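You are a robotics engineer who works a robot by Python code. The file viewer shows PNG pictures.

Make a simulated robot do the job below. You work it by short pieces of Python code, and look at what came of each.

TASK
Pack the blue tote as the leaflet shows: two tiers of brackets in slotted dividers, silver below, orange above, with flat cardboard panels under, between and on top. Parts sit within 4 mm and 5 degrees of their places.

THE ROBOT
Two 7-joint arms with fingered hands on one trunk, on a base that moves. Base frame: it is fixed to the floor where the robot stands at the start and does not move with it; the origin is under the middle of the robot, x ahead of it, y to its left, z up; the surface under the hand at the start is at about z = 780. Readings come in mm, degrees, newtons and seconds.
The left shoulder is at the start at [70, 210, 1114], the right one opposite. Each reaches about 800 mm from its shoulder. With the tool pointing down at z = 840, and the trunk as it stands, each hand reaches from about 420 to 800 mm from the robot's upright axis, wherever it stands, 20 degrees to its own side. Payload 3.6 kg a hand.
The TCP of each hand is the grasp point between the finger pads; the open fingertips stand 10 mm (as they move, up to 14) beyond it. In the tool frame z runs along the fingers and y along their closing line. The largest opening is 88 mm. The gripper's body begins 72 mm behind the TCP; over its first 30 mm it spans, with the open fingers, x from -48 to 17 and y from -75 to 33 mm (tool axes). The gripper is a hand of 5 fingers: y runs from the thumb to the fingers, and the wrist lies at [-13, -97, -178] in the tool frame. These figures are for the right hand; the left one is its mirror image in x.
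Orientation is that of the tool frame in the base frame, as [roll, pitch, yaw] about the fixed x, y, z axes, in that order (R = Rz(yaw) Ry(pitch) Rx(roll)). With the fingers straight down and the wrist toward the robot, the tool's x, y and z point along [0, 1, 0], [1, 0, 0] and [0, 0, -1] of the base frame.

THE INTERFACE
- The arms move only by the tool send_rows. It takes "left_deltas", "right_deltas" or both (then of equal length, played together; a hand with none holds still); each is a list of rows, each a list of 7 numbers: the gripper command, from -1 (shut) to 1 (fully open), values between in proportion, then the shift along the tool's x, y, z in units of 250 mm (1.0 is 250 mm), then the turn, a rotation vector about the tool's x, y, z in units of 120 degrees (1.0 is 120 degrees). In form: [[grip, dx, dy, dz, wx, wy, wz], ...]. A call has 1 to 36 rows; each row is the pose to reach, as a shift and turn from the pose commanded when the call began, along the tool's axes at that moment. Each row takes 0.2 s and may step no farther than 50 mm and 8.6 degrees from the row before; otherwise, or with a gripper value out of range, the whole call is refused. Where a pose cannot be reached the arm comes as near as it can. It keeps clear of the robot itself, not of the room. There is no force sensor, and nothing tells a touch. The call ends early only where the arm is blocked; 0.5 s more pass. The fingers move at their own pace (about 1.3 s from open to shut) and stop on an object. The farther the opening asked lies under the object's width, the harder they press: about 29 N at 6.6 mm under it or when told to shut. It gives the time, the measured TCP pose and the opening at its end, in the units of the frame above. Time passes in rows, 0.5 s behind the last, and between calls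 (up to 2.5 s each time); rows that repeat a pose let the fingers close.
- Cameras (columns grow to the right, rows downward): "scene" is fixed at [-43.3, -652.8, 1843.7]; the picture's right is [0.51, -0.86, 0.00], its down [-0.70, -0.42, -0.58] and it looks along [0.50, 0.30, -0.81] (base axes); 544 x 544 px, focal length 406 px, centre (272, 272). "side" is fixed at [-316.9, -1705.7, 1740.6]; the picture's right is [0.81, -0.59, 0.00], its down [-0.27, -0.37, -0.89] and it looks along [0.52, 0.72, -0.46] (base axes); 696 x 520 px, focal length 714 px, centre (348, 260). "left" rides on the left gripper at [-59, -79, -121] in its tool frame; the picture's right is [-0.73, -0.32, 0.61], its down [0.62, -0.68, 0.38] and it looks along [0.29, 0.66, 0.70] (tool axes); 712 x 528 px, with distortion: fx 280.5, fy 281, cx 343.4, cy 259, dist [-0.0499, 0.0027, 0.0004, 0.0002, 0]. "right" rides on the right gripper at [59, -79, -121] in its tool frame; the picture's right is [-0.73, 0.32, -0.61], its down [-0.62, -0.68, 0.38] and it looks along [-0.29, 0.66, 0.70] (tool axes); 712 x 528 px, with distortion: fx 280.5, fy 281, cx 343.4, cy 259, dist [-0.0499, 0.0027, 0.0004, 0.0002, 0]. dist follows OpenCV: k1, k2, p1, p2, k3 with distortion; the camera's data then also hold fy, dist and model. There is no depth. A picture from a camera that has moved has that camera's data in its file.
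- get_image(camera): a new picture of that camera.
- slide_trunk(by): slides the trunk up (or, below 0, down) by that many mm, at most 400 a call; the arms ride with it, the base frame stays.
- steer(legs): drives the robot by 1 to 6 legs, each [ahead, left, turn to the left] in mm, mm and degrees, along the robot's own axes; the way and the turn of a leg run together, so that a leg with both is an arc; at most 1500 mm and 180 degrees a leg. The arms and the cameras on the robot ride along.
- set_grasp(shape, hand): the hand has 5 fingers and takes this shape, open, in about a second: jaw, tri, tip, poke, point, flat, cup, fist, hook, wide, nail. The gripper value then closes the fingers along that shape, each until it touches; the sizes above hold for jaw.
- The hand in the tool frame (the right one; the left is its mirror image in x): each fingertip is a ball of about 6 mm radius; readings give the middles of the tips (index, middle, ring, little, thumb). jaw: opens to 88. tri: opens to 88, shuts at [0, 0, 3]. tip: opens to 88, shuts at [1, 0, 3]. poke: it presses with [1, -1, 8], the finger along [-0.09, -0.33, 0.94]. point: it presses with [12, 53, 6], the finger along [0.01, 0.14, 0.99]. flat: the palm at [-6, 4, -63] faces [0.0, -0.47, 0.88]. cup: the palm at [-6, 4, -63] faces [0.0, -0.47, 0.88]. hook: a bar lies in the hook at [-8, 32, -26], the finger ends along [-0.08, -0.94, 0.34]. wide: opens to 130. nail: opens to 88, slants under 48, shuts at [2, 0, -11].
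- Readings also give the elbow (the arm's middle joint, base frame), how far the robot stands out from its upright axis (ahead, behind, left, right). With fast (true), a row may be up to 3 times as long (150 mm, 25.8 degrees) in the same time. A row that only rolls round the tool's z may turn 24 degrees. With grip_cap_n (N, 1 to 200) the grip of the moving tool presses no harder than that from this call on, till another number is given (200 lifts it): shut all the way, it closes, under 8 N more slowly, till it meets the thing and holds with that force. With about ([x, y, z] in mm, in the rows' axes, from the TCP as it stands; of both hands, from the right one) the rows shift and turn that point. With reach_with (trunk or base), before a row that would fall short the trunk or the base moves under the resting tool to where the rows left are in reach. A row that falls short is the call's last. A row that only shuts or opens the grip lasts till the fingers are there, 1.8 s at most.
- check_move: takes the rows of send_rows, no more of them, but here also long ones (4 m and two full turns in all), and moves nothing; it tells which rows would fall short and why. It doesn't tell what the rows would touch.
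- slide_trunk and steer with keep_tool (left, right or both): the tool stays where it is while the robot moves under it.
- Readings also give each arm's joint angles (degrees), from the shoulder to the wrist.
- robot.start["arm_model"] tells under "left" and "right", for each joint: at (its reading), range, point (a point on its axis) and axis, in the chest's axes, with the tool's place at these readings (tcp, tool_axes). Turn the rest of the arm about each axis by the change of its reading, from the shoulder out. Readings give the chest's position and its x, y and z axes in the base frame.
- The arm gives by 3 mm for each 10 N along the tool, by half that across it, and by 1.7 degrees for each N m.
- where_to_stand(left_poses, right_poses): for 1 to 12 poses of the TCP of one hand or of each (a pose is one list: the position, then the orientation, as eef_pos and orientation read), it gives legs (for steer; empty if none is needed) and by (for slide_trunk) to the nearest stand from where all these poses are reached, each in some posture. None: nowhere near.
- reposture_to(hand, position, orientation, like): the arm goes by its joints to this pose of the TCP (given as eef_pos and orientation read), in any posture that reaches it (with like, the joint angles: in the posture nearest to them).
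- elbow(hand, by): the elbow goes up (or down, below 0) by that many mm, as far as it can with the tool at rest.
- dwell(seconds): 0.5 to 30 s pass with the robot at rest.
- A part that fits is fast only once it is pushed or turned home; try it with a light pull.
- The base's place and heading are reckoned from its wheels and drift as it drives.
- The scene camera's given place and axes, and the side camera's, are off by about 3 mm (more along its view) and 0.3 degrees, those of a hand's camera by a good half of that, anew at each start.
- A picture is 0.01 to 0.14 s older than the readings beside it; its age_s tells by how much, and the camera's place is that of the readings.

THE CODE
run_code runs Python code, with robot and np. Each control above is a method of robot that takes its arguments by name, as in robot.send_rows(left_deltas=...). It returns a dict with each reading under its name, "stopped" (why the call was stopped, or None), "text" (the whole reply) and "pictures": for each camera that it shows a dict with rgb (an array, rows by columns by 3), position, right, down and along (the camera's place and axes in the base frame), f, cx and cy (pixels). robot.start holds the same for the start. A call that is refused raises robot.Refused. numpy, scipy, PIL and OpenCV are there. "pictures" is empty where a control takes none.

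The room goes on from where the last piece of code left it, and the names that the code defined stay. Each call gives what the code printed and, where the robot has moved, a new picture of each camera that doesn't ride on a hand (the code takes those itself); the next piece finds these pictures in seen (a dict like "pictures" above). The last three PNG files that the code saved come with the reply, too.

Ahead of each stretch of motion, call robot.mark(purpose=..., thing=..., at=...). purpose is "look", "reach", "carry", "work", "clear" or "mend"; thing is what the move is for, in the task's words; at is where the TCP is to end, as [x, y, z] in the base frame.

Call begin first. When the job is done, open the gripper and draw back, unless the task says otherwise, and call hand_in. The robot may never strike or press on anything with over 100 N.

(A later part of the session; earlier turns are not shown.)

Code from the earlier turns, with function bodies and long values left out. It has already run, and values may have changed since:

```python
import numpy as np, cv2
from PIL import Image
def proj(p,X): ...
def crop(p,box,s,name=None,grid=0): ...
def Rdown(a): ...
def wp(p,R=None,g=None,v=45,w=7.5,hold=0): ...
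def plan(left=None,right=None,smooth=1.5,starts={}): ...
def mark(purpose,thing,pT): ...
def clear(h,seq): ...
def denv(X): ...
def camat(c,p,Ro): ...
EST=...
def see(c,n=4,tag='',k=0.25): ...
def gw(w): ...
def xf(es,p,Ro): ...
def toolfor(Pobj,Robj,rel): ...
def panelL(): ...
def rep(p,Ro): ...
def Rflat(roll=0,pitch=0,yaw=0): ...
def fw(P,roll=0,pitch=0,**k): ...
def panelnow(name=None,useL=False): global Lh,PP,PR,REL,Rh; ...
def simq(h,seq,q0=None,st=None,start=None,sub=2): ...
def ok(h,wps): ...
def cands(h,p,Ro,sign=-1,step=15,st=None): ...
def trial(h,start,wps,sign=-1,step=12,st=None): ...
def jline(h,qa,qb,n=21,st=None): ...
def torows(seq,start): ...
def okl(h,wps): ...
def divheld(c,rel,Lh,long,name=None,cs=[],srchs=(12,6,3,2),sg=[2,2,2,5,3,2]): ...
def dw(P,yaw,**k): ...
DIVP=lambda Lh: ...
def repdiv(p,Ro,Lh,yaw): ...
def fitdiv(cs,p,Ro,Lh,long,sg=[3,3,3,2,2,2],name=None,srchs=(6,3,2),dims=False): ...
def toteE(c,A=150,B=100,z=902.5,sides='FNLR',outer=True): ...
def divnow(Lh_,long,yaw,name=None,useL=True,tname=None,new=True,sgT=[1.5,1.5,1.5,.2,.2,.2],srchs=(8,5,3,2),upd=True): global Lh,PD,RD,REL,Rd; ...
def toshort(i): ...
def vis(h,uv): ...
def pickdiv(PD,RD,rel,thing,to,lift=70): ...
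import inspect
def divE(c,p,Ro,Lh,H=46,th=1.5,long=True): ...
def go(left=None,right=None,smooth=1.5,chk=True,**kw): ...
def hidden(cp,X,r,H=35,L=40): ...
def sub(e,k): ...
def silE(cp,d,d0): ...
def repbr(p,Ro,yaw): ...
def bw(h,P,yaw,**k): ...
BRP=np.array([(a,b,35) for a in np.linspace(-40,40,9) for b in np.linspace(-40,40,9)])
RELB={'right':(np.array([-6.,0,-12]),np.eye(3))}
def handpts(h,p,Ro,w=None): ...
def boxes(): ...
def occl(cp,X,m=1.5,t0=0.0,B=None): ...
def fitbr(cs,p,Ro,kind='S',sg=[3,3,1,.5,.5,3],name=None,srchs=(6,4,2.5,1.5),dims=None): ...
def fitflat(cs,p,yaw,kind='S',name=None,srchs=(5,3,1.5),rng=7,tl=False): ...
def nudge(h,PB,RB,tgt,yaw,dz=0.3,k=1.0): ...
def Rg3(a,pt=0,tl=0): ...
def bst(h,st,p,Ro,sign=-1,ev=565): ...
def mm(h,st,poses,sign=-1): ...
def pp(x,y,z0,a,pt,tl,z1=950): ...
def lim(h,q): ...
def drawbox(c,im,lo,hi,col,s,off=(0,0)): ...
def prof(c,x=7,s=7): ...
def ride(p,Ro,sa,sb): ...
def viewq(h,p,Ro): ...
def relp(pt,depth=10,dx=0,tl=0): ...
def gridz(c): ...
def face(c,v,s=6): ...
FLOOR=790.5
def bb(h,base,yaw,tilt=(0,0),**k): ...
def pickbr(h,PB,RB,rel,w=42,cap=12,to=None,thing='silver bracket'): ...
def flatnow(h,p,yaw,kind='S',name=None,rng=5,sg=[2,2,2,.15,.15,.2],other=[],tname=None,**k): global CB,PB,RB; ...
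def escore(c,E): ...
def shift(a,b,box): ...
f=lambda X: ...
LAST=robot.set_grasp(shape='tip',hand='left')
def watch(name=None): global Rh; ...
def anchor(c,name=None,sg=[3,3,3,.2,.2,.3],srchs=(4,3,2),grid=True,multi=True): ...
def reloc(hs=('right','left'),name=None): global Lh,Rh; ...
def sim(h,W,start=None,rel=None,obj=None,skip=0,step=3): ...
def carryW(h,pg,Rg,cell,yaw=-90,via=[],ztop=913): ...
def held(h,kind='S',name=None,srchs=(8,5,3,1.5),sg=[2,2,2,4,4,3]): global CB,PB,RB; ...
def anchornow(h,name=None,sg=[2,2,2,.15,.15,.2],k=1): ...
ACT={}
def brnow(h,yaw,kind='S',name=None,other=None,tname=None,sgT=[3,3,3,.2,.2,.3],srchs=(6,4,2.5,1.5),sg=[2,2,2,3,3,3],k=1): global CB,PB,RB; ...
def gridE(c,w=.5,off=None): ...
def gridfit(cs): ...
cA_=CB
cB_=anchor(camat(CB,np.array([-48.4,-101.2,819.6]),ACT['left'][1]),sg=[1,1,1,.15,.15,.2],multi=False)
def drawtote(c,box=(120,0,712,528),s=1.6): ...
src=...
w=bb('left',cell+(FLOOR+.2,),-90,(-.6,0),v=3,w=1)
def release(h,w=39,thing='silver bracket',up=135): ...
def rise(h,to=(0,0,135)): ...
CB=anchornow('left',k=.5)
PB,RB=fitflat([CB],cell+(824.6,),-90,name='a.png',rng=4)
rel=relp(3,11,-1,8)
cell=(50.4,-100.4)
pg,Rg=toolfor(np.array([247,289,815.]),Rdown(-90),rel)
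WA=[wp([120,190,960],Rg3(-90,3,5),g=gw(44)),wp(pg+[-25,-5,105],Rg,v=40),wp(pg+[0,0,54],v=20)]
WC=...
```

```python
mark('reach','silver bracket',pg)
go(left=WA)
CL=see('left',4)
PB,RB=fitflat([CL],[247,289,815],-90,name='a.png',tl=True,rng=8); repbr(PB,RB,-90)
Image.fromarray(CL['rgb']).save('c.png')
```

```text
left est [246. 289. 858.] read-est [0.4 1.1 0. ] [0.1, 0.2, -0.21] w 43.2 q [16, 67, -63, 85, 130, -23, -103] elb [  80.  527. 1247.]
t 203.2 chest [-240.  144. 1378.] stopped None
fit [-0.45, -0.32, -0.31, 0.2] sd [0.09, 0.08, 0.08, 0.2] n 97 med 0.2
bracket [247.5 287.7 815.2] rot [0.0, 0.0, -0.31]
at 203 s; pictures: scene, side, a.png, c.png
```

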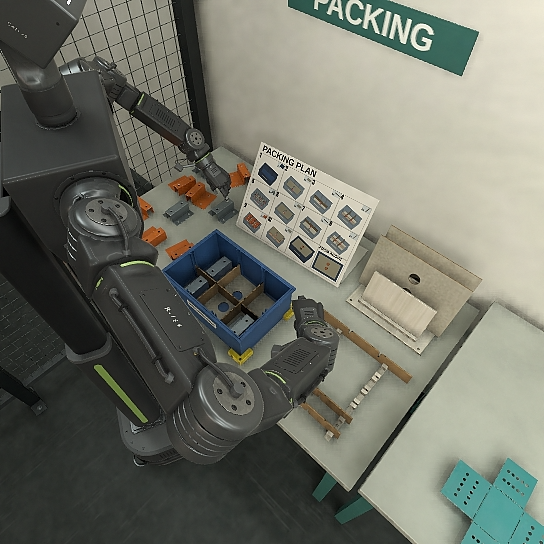

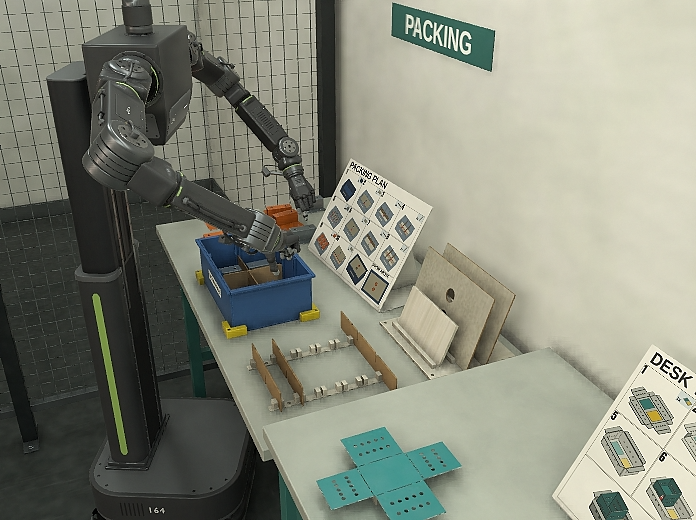

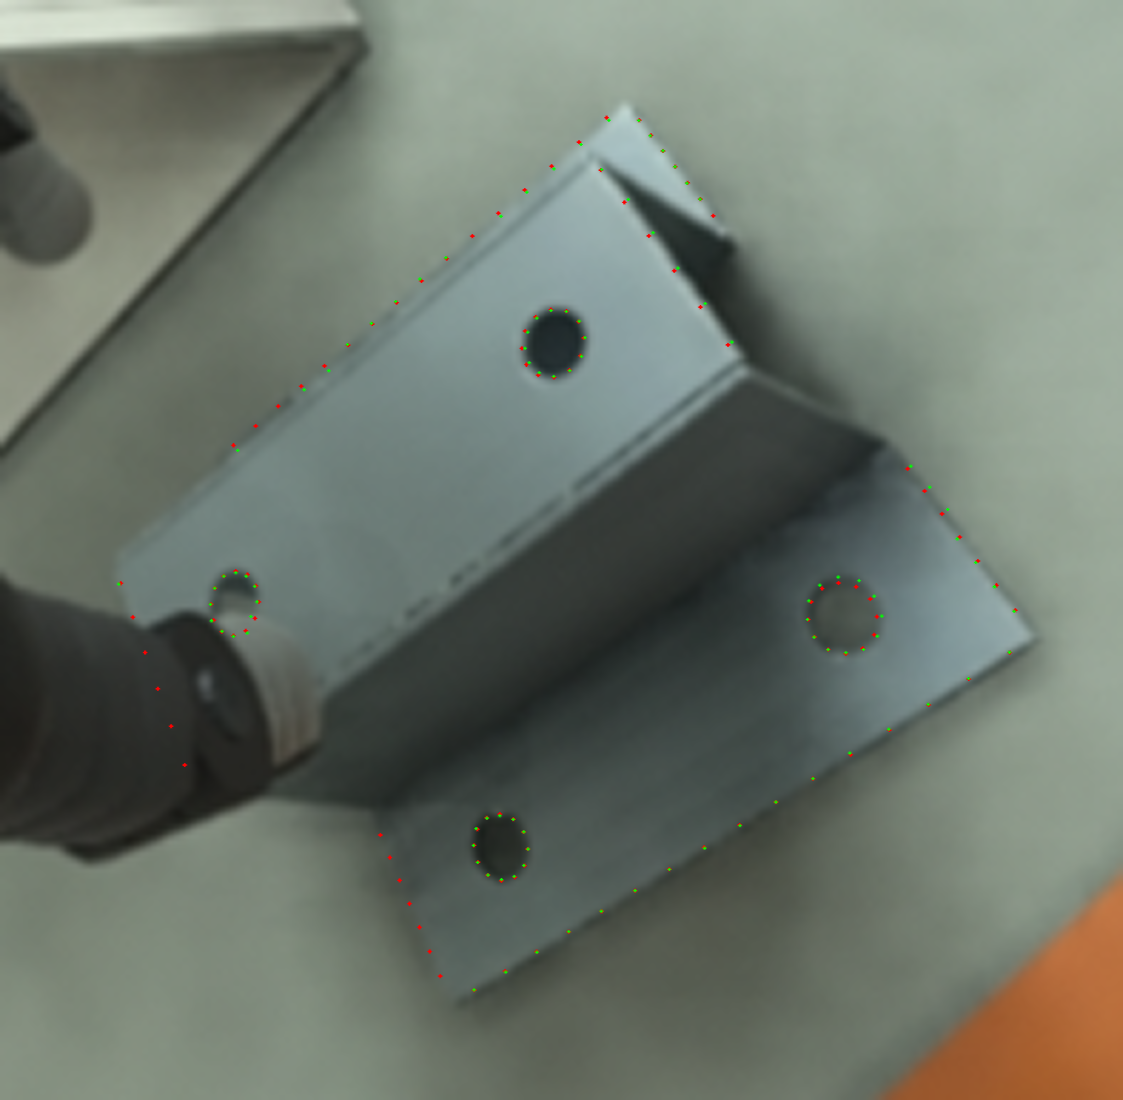

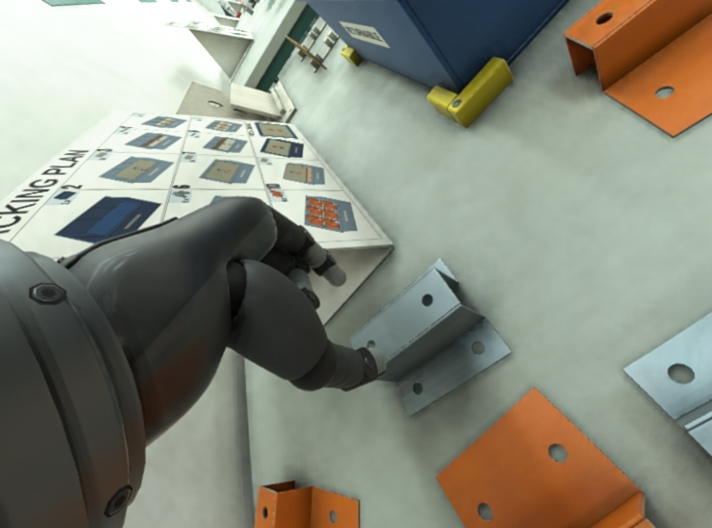

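```python
pg,Rg=pickbr('left',PB,RB,relp(3,11,-1.5,8),cap=12,to=bb('left',cell+(FLOOR,),-90)['p'])
WC=[wp(pg+[0,0,20],Rg,v=12),wp(pg+[-25,0,100],v=32),bb('left',(130,200,940),-90),bb('left',(52,-90,932),-90),bb('left',cell+(914,),-90,v=14)]
go(left=WC)
brnow('left',-90,name='a.png',tname='b.png',k=.7,srchs=(9,6,3,1.5))
```

```text
left est [246.  287.7 804.2] read-est [-0.1 -0.7  2.1] [0.1, 0.2, 0.1] w 25.9 q [14, 58, -61, 71, 134, -26, -113] elb [  72.  495. 1200.]
t 206.5 chest [-240.  144. 1378.] stopped None
[[-0.3, 17.7, 2.3], [7.2, -3.0, -45.0], [21.5, -6.5, -51.8], [30.1, -6.6, -56.0], [-0.3, -21.2, 2.0]]
left est [  48.9 -100.4  937.3] read-est [-1.1  0.8  0.7] [0.2, -0.2, 0.11] w 25.6 q [26, 17, -72, 103, 15, -57, 10] elb [  70.  298. 1113.]
t 211.2 chest [-241.  143. 1380.] stopped None
anchor scores [40, 1, 40, 40, 1, 40, -21, 20, 1] shift [-1.1  0.5 -1.2]
tool [  47.7 -100.1  936.7] minus expected [-1.   0.1 -0.7] minus read [-1.   0.3 -1. ]
fit [-0.95, 0.95, 0.05, -0.32, -0.91, -0.15] sd [0.1, 0.25, 0.31, 0.38, 0.1, 0.11] n 76 med 0.29
in tool [  2.1  -0.4 -10.9] [ 2.7 -7.1 -0.1]
bracket [ 48.2 -99.1 947.8] rot [-0.27, -1.16, -0.21]
base [ 48.9 -99.3 913.5]
at 211 s; pictures: scene, side, b.png, a.png
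```

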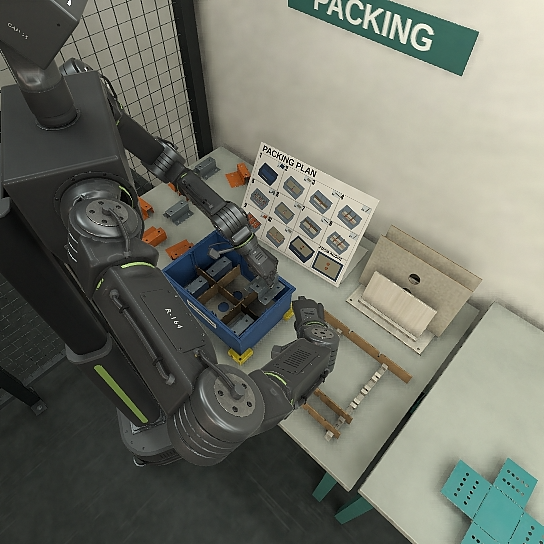

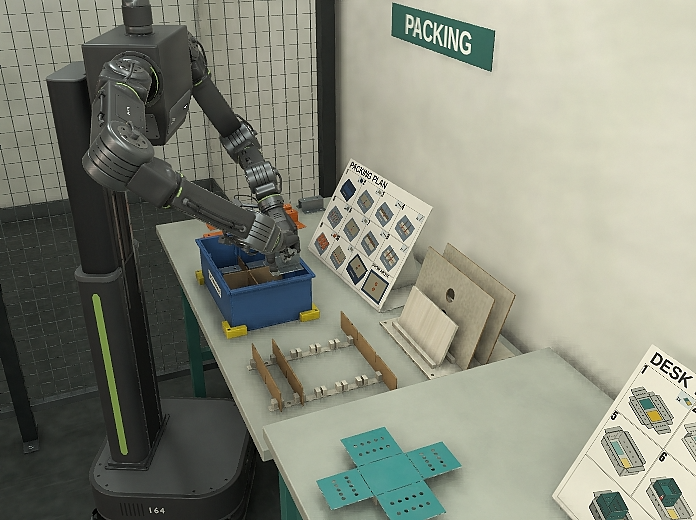

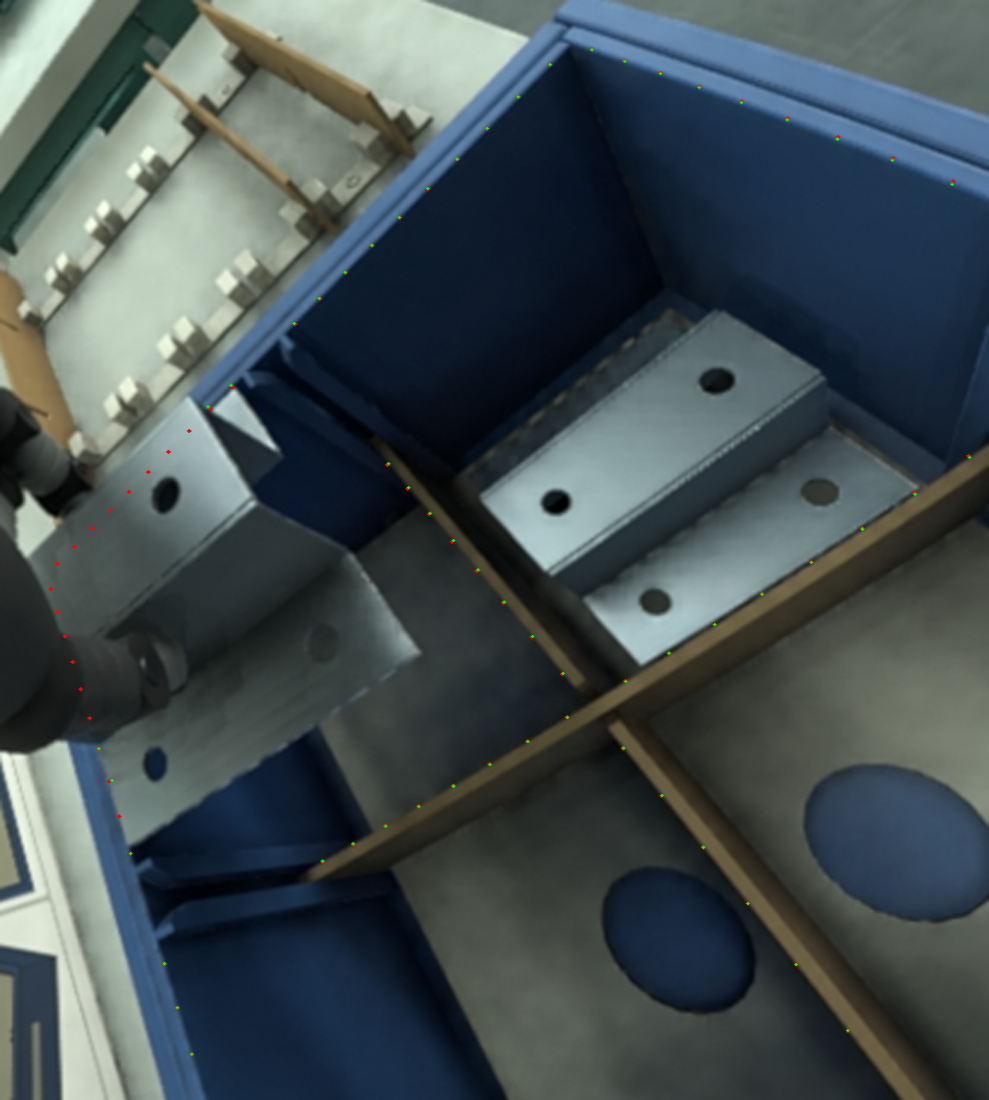

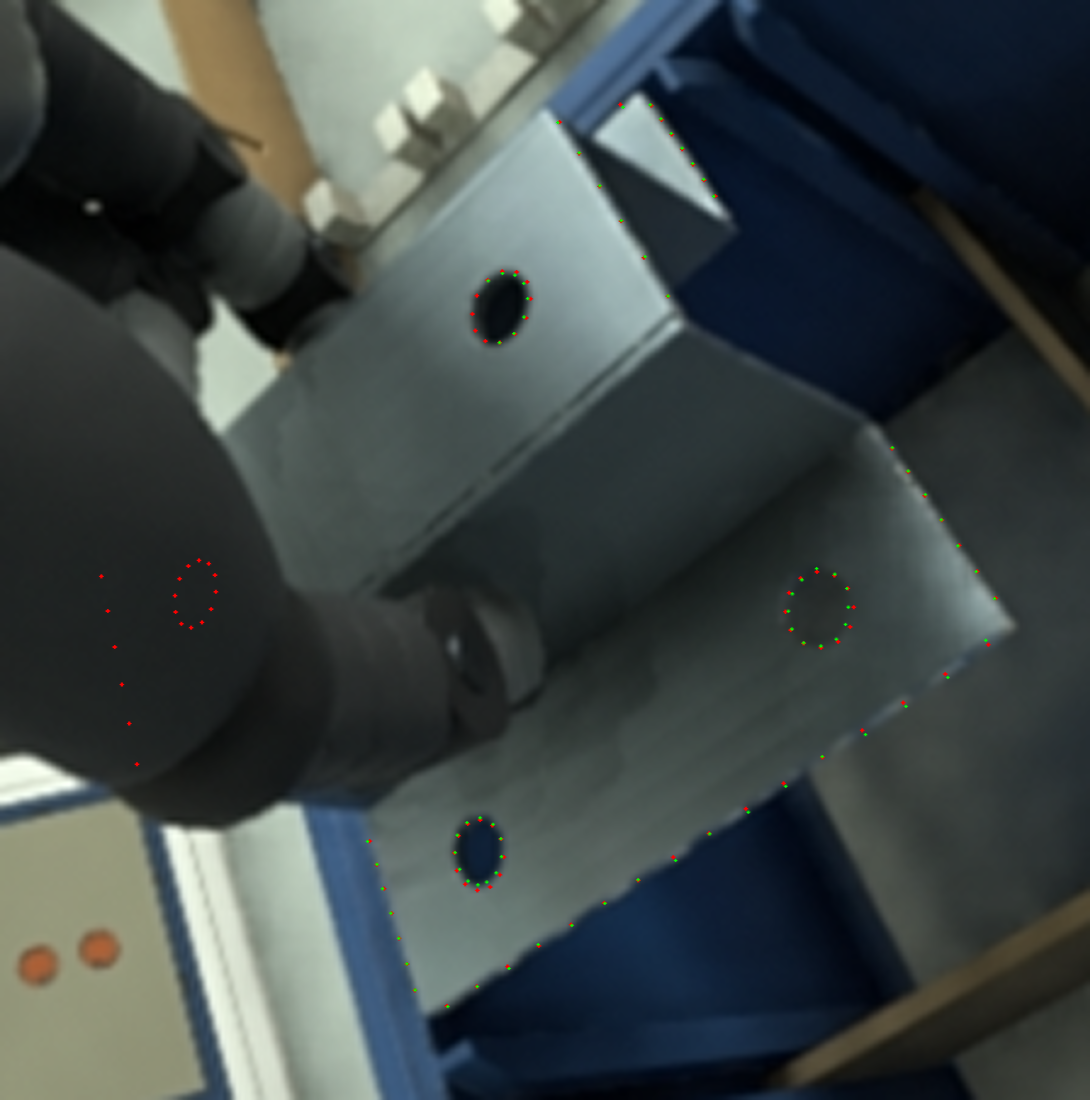

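```python
def lower(h,cell,yaw=-90,name='a.png',tname='b.png'):
    W=[bb(h,cell+(907,),yaw,v=5,w=1.5),bb(h,cell+(812,),yaw,v=18),bb(h,cell+(FLOOR+6,),yaw,v=8)]
    print({k:v for k,v in clear(h,plan(**{h:W})[h]).items() if v[0]<15})
    go(**{h:W},k=0)
    brnow(h,yaw,name=name,tname=tname,sgT=[2,2,2,.15,.15,.2],sg=[1.5,1.5,1,2,3,3],k=.7)
lower('left',cell)
```

```text
{'tote': (8, 7, 10)}
left est [  49.7 -101.3  819.8] read-est [-0.5 -1.7  2.5] [-0.12, -0.11, -0.04] w 25.6 q [22, 11, -74, 78, 13, -35, 7] elb [  34.  279. 1096.]
t 213.9 chest [-241.  143. 1380.] stopped None
anchor scores [33, -13, 17, -34, 8, 10, -14, 9, -17] shift [-0.4  0.1 -0.4]
tool [  49.2 -101.8  820.6] minus expected [-0.5 -0.5  0.8] minus read [-0.1  0.7 -1.7]
fit [-0.03, 0.38, 0.3, 0.03, 0.16, 0.07] sd [0.2, 0.37, 0.45, 0.46, 0.19, 0.25] n 35 med 0.14
in tool [  2.1  -0.7 -11.2] [ 2.7 -7.2 -0.1]
bracket [  49.9 -100.5  831.9] rot [-0.09, 0.2, 0.02]
base [  49.8 -100.5  797.6]
at 214 s; pictures: scene, side, b.png, a.png
```

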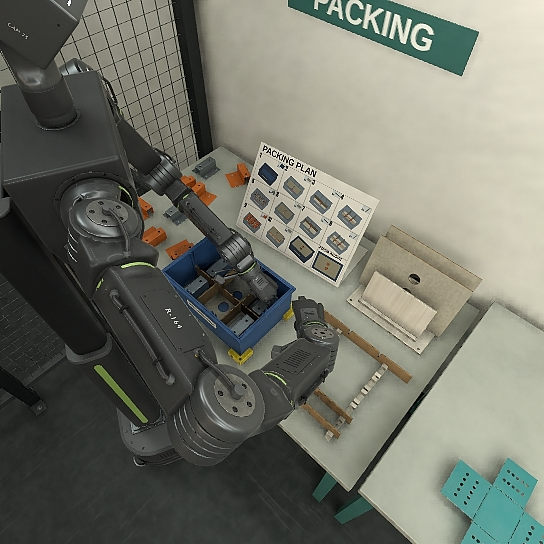

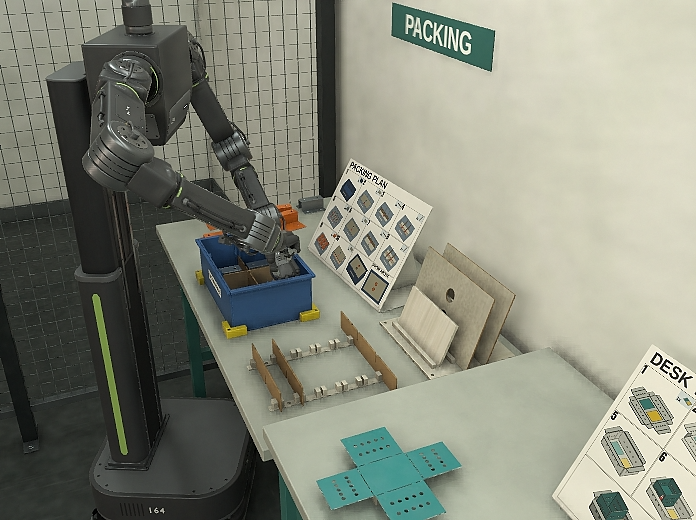

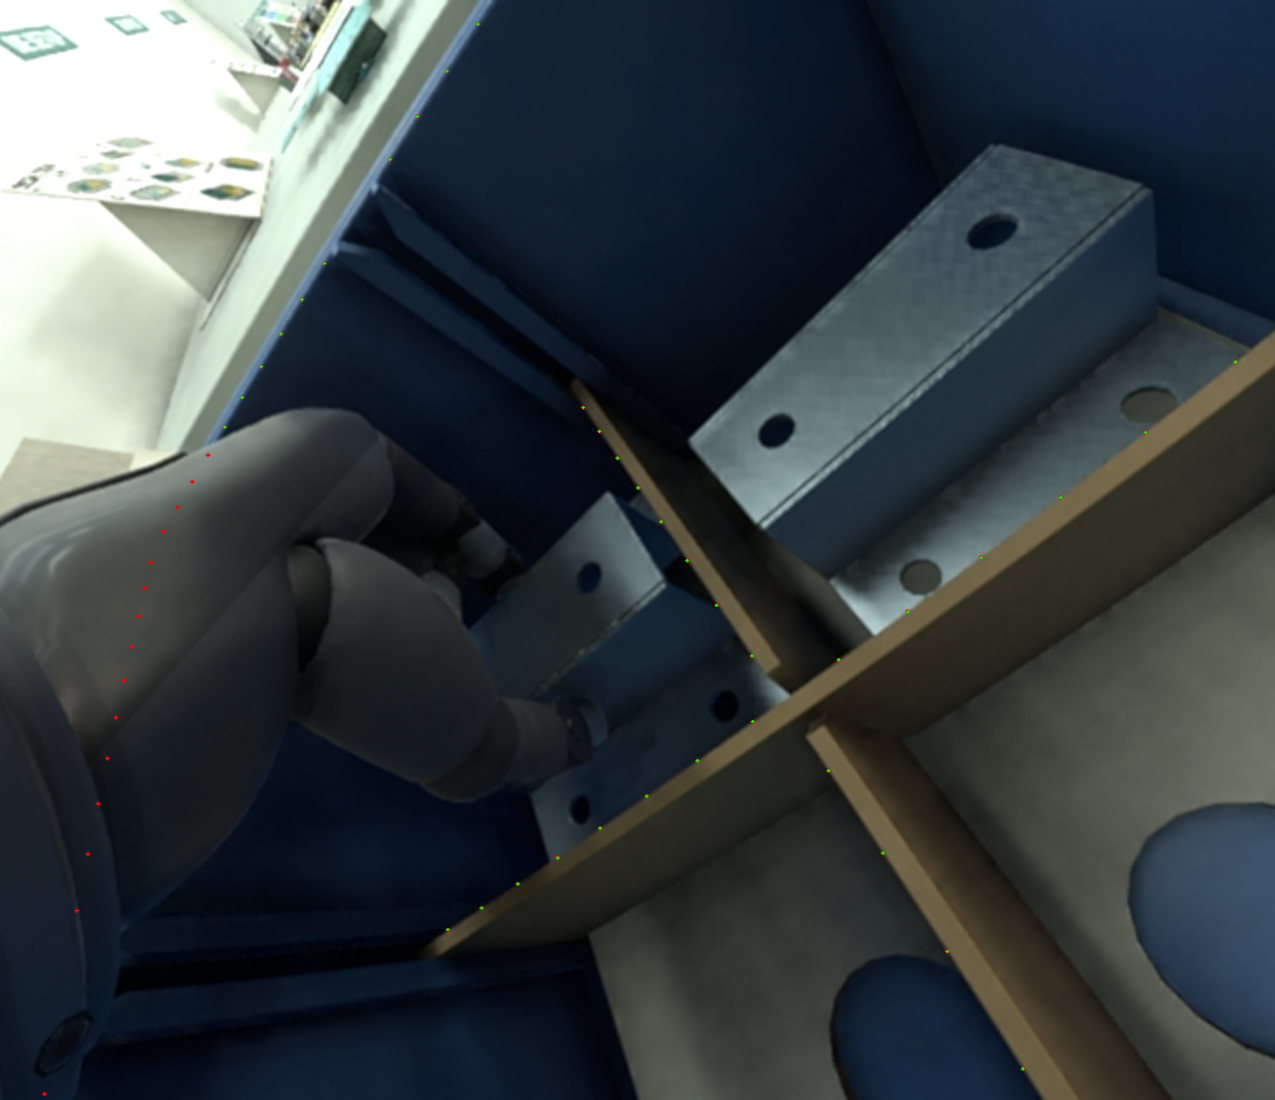

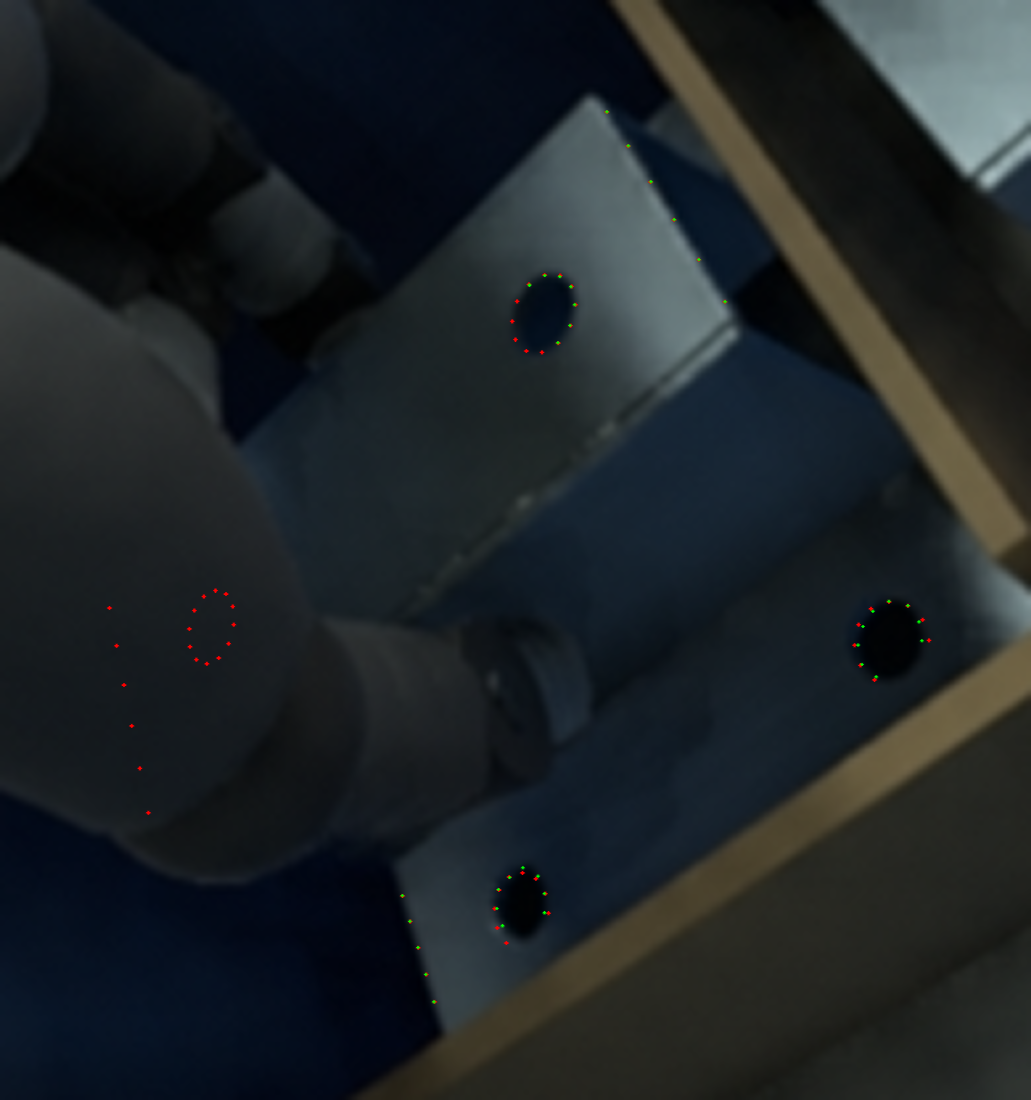

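```python
def finish(h,cell,yaw=-90,to=(0,15,140)):
    global CB,PB,RB
    go(**{h:[bb(h,cell+(FLOOR,),yaw,v=3,w=1)]},k=0,quiet=True); release(h); rise(h,to)
    CB=anchornow(h,k=.5); PB,RB=fitflat([CB],cell+(824.6,),yaw,name='a.png',rng=4); repbr(PB,RB,yaw)
finish('left',cell,to=(-4,15,140))
for pt in (0,-6):
    rel=relp(pt,11,-1.5,0); RELB['left']=rel; cell=(-50.4,0)
    pg,Rg=toolfor(np.array([129,397,815.]),Rdown(-90),rel)
    WA=[wp([100,250,955],Rg3(-90,pt,0),g=gw(44)),wp(pg+[0,-20,95],Rg,v=40),wp(pg+[0,0,54],v=20)]
    WC=[wp(pg+[0,0,20],Rg,v=12),wp(pg+[-5,-25,85],v=32),bb('left',(50,200,938),-90),bb('left',(-48,10,930),-90),bb('left',cell+(913,),-90,v=14)]
    sim('left',WA+[wp(pg,v=12)]+WC+[bb('left',cell+(FLOOR,),-90,v=15)],rel=rel,skip=19)
```

```text
anchor scores [49, 49, 49, 49, 49, 49, 12, 27, 12] shift [-0.1 -0.  -0.8]
tool [ 45.1 -87.4 953.1] minus expected [-0.6 -0.7 -0.4] minus read [ 0.5  0.4 -1.1]
fit [0.3, 0.16, -0.19] sd [0.06, 0.08, 0.11] n 83 med 0.17
bracket [  50.7 -101.2  824.6] rot [0.0, 0.0, -0.19]
43 rows; min margin 0 j 5 err 0.3 elbow v 570 323 end q [9, 24, -78, 97, 4, -39, 17]
  hand {'table': (17, 18, 4), 'tote': (11, 42, 15)}
  load {'table': (8, 23), 'tote': (10, 23)}
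   every row is in reach
43 rows; min margin 7 j 4 err 0.3 elbow v 569 322 end q [18, 23, -87, 96, 7, -47, 25]
  hand {'table': (15, 18, 4), 'tote': (18, 42, 15)}
  load {'table': (8, 23), 'tote': (10, 23)}
   every row is in reach
at 219 s; pictures: scene, side, a.png
```

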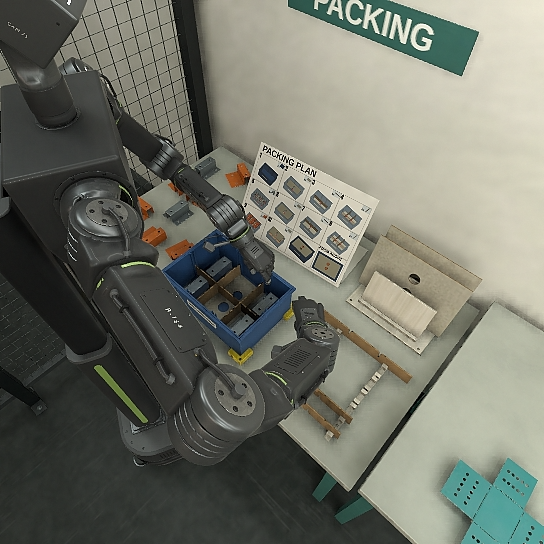

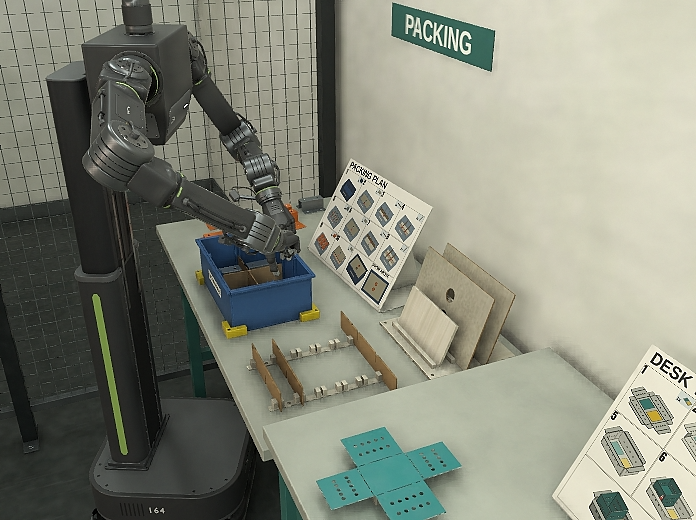

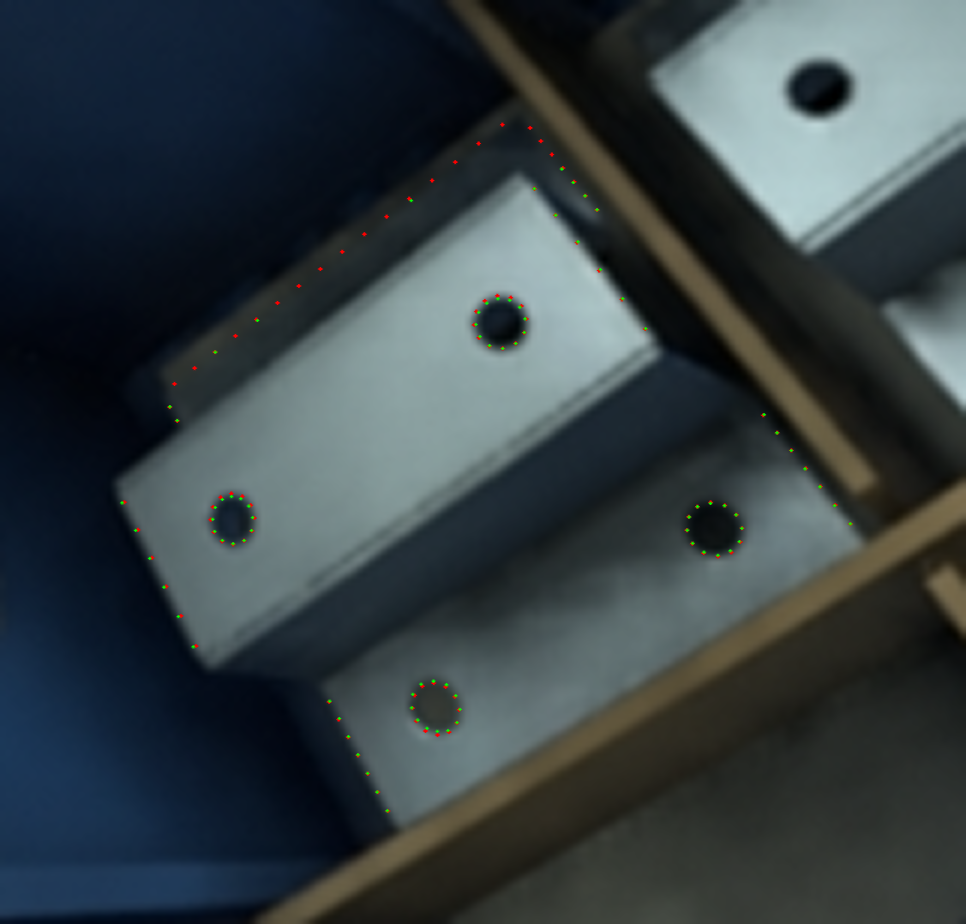

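```python
def elb(h,W):
    pl=plan(**{h:W})[h]; s=simq(h,pl); print([(int(p[0][1]),int(p[0][2]),int(a[1][1])) for p,a in zip(pl,s)][::2]); print([np.round(a[0]).astype(int).tolist() for a in s[::4]])
rel=relp(-3,11,-1.5,0); RELB['left']=rel; cell=(-50.4,0)
pg,Rg=toolfor(np.array([129,397,815.]),Rdown(-90),rel)
WA=[wp([130,150,952],Rg3(-90,-3,0),g=gw(44)),wp([165,270,895],Rg,v=40),wp(pg+[3,-25,56],Rg,v=35),wp(pg+[0,0,50],v=15)]
WC=[wp(pg+[0,0,20],Rg,v=12),wp(pg+[5,-20,55],v=22),bb('left',(175,275,870),-90,v=35),bb('left',(170,190,935),-90,v=35),bb('left',(-45,10,932),-90),bb('left',cell+(913,),-90,v=14)]
Wall=WA+[wp(pg,v=12)]+WC+[bb('left',cell+(FLOOR,),-90,v=15)]
sim('left',Wall,rel=rel,skip=19); elb('left',Wall)
pl=plan(left=Wall)['left']; print([round(denv(p+(rel[0]+BRP@rel[1].T)@Ro.T)['tote'].min()) for p,Ro,g in pl[19:]]); print([clear('left',[x])['tote'][0] for x in pl[:19]])
```

```text
46 rows; min margin 12 j 5 err 0.3 elbow v 567 322 end q [16, 24, -85, 96, 5, -43, 24]
  hand {'table': (16, 18, 4), 'tote': (15, 45, 15)}
  load {'table': (8, 26), 'tote': (10, 26)}
   every row is in reach
[(-72, 953, 322), (6, 952, 397), (90, 952, 467), (170, 941, 516), (239, 909, 536), (304, 883, 550), (364, 862, 563), (394, 851, 567), (397, 829, 562), (397, 809, 555), (393, 828, 561), (365, 861, 562), (305, 883, 548), (247, 914, 534), (192, 952, 522), (135, 957, 496), (78, 956, 449), (22, 954, 387), (1, 935, 364), (0, 906, 364), (0, 876, 363), (0, 847, 359), (0, 819, 353)]
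[[25, 22, -71, 110, 18, -59, 10], [23, 53, -67, 122, 39, -46, 1], [23, 74, -74, 112, 73, -22, -34], [0, 80, -64, 99, 139, -16, -109], [-8, 75, -57, 89, 151, -21, -125], [-7, 75, -58, 89, 150, -20, -124], [22, 78, -79, 103, 109, -16, -73], [36, 72, -80, 118, 65, -30, -18], [26, 50, -78, 130, 25, -53, 18], [20, 28, -83, 122, 10, -64, 24], [18, 27, -84, 111, 7, -54, 24], [16, 24, -85, 98, 5, -44, 24]]
[196, 192, 183, 164, 135, 105, 77, 51, 29, 28, 30, 29, 29, 37, 64, 40, 24, 13, 10, 10, 10, 10, 10, 10, 10, 10, 10]
[56, 48, 41, 39, 38, 38, 33, 34, 58, 81, 106, 134, 161, 181, 191, 193, 193, 193, 193]
at 219 s; pictures: scene, side
```

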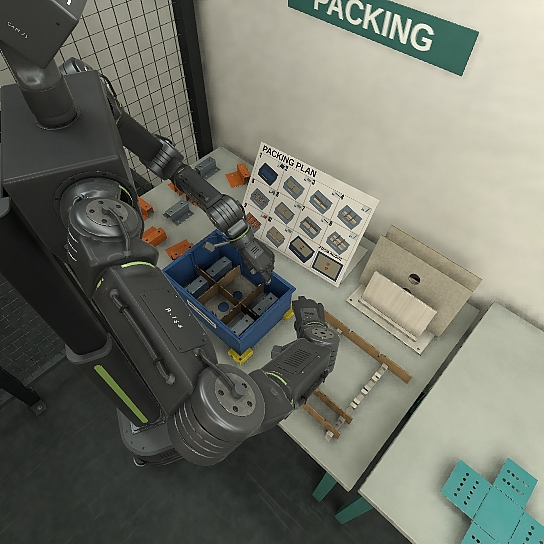

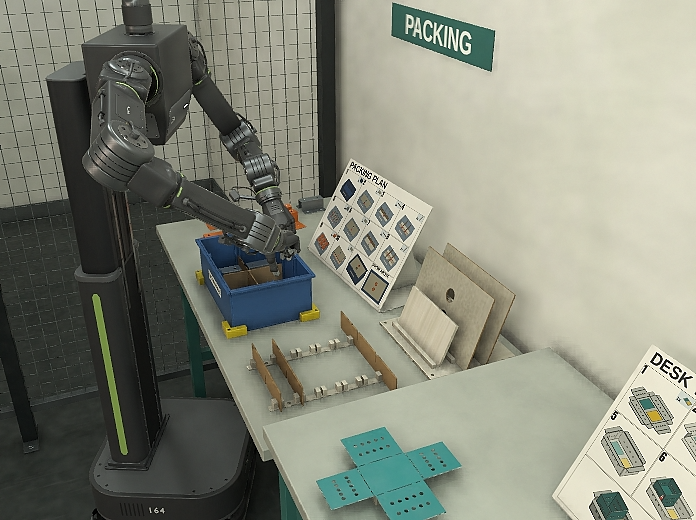

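```python
mark('reach','silver bracket',pg)
W1=[wp([125,150,952],Rg3(-90,-3,0),g=gw(44)),wp([150,265,897],Rg,v=40),wp([140,310,878],Rg,v=30)]
s=simq('left',plan(left=W1)['left']); print('forecast',np.round(s[-1][0]),np.round(s[-1][1]))
go(left=W1)
print(LAST['stands out'])
W2=[wp(pg+[3,-25,56],Rg,v=30),wp(pg+[0,0,50],v=15)]
elb('left',W2+[wp(pg,v=12)])
CL=see('left',4); Image.fromarray(CL['rgb']).save('c.png')
```

```text
forecast [ 16.  78. -77. 105. 106. -13. -71.] [  74.  552. 1296.]
left est [140. 310. 878.] read-est [-1.8 -2.4 -1. ] [0.1, 0.1, 0.28] w 42.2 q [14, 78, -75, 106, 103, -13, -68] elb [  74.  552. 1296.]
t 222.5 chest [-241.  144. 1379.] stopped None
[439.0, 267.0, 570.0, 569.0]
[(318, 875, 557), (367, 861, 566), (394, 851, 569), (397, 829, 565), (397, 807, 557)]
[[12, 79, -73, 105, 109, -13, -75], [-11, 79, -55, 94, 149, -19, -121], [-8, 71, -56, 84, 146, -22, -123]]
at 223 s; pictures: scene, side, c.png
```

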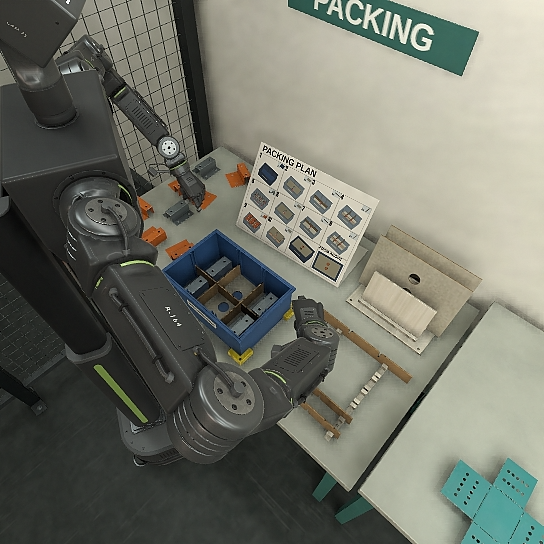

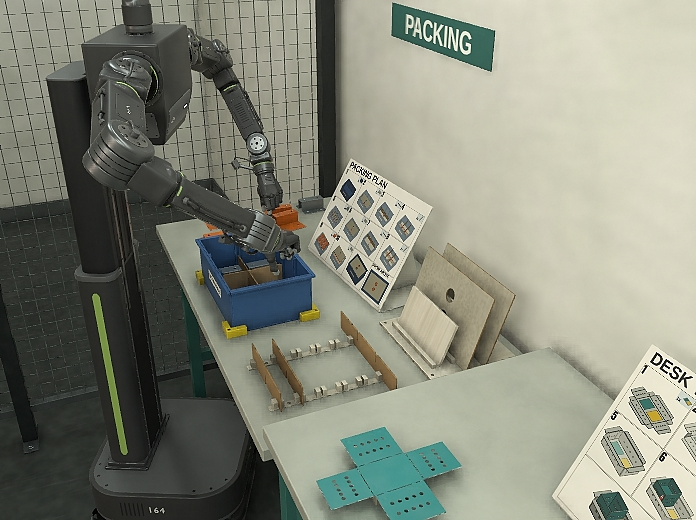

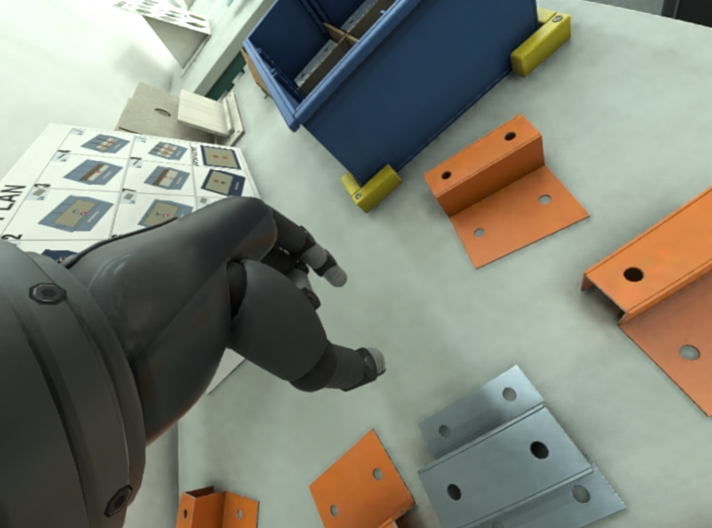

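```python
CLmid=CL
PB,RB=fitflat([CL],[129,397,815],-90,name='a.png',tl=True,rng=8); repbr(PB,RB,-90)
pg,Rg=toolfor(PB,RB,rel)
go(left=[wp(pg+[3,-25,56],Rg,v=30),wp(pg+[0,0,46],v=15)]); print(LAST['stands out'])
CL=see('left',4); PB,RB=fitflat([CL],PB,-90,name='a.png',tl=True,rng=4); repbr(PB,RB,-90); CLsd=CL
Image.fromarray(CL['rgb']).save('c.png')
```

```text
fit [-0.19, -0.27, -0.1, 0.6] sd [0.05, 0.04, 0.06, 0.21] n 105 med 0.31
bracket [132.8 399.7 815.6] rot [0.0, 0.0, 1.4]
left est [131.3 399.7 850.6] read-est [-1.5  1.6  2.4] [-0.01, 0.3, -0.22] w 42.2 q [-14, 80, -51, 94, 151, -20, -122] elb [  46.  570. 1301.]
t 224.1 chest [-241.  145. 1381.] stopped None
[439.0, 267.0, 569.0, 569.0]
fit [0.35, -0.85, 0.0, -1.86] sd [0.07, 0.1, 0.09, 0.24] n 82 med 0.24
bracket [132.2 398.9 813.7] rot [0.0, 0.0, 1.5]
at 224 s; pictures: scene, side, a.png, c.png
```

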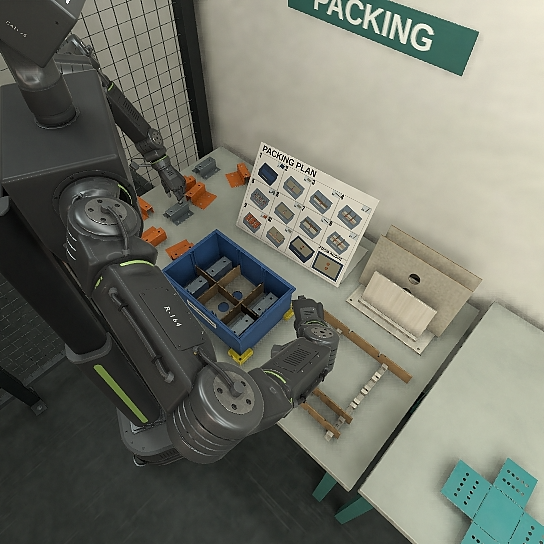

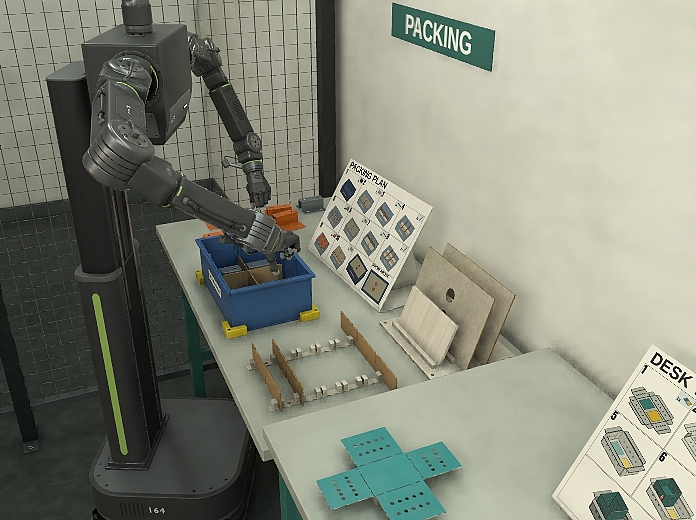

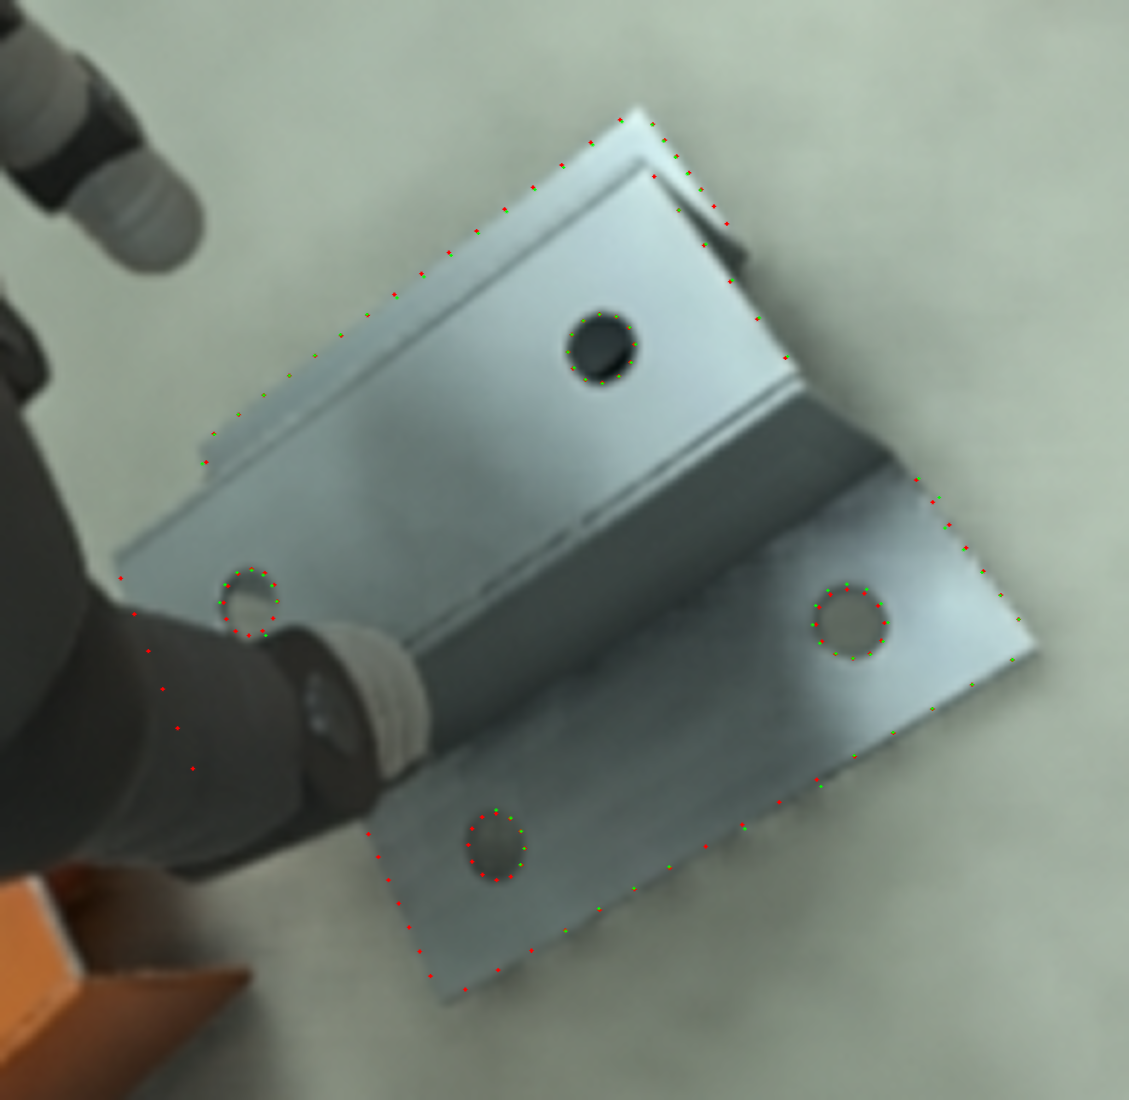

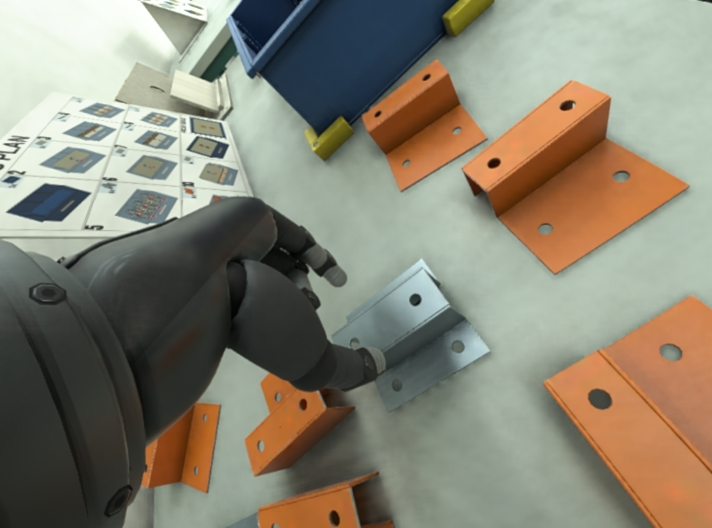

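```python
_go2=go
def go(left=None,right=None,smooth=1.5,emax=576,**kw):
    if left:
        s=simq('left',plan(left,None,smooth)['left']); e=max(a[1][1] for a in s)
        if e>emax: raise RuntimeError('left elbow would reach v=%d, nothing moved'%e)
    return _go2(left,right,smooth,**kw)
pg,Rg=pickbr('left',PB,RB,rel,cap=12,to=bb('left',cell+(FLOOR,),-90)['p'])
WC=[wp(pg+[0,0,20],Rg,v=12),wp(pg+[3,-20,55],v=22),bb('left',(150,280,872),-90,v=35),bb('left',(135,200,938),-90,v=35),bb('left',(-45,10,932),-90),bb('left',cell+(913,),-90,v=14)]
pl=plan(left=WC)['left']; dd=[round(denv(p+(rel[0]+BRP@rel[1].T)@Ro.T)['tote'].min()) for p,Ro,g in pl]; print(dd); assert min(dd[:-2])>15
go(left=WC)
brnow('left',-90,name='a.png',tname='b.png',k=.7,srchs=(9,6,3,1.5))
```

```text
left est [130.7 398.8 802.7] read-est [ 1.  -1.4  1.6] [0.0, -0.1, 0.08] w 26.1 q [-11, 69, -52, 82, 145, -23, -122] elb [  31.  557. 1251.]
t 227.5 chest [-241.  145. 1381.] stopped None
[[-0.1, 17.7, 2.3], [7.3, -3.6, -45.9], [20.8, -6.5, -50.9], [29.4, -6.8, -55.6], [-0.5, -21.3, 1.4]]
[197, 196, 191, 179, 157, 126, 95, 67, 41, 25, 31, 32, 31, 35, 57, 44, 27, 16, 13]
left est [-51.9  -0.  936.3] read-est [ 3.6  1.1 -0.5] [0.1, -0.2, 0.28] w 26.1 q [11, 27, -73, 122, 10, -66, 14] elb [  22.  380. 1100.]
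t 232.5 chest [-241.  143. 1381.] stopped None
anchor scores [59, 59, 59, 59, 59, 59, -12, 59, 59] shift [ 0.1  1.  -0.7]
tool [-49.7   1.8 935.5] minus expected [ 1.3  1.5 -0.7] minus read [-0.3  1.5 -1. ]
fit [-1.66, 0.72, 1.2, 1.55, 0.3, 0.37] sd [0.06, 0.14, 0.2, 0.22, 0.1, 0.09] n 70 med 0.22
in tool [ -0.2  -1.4 -12.1] [-1.5 -0.3 -0.4]
bracket [-49.8   2.5 947.7] rot [1.76, 0.23, 0.72]
base [-50.    3.5 913.4]
at 232 s; pictures: scene, side, b.png, a.png
```

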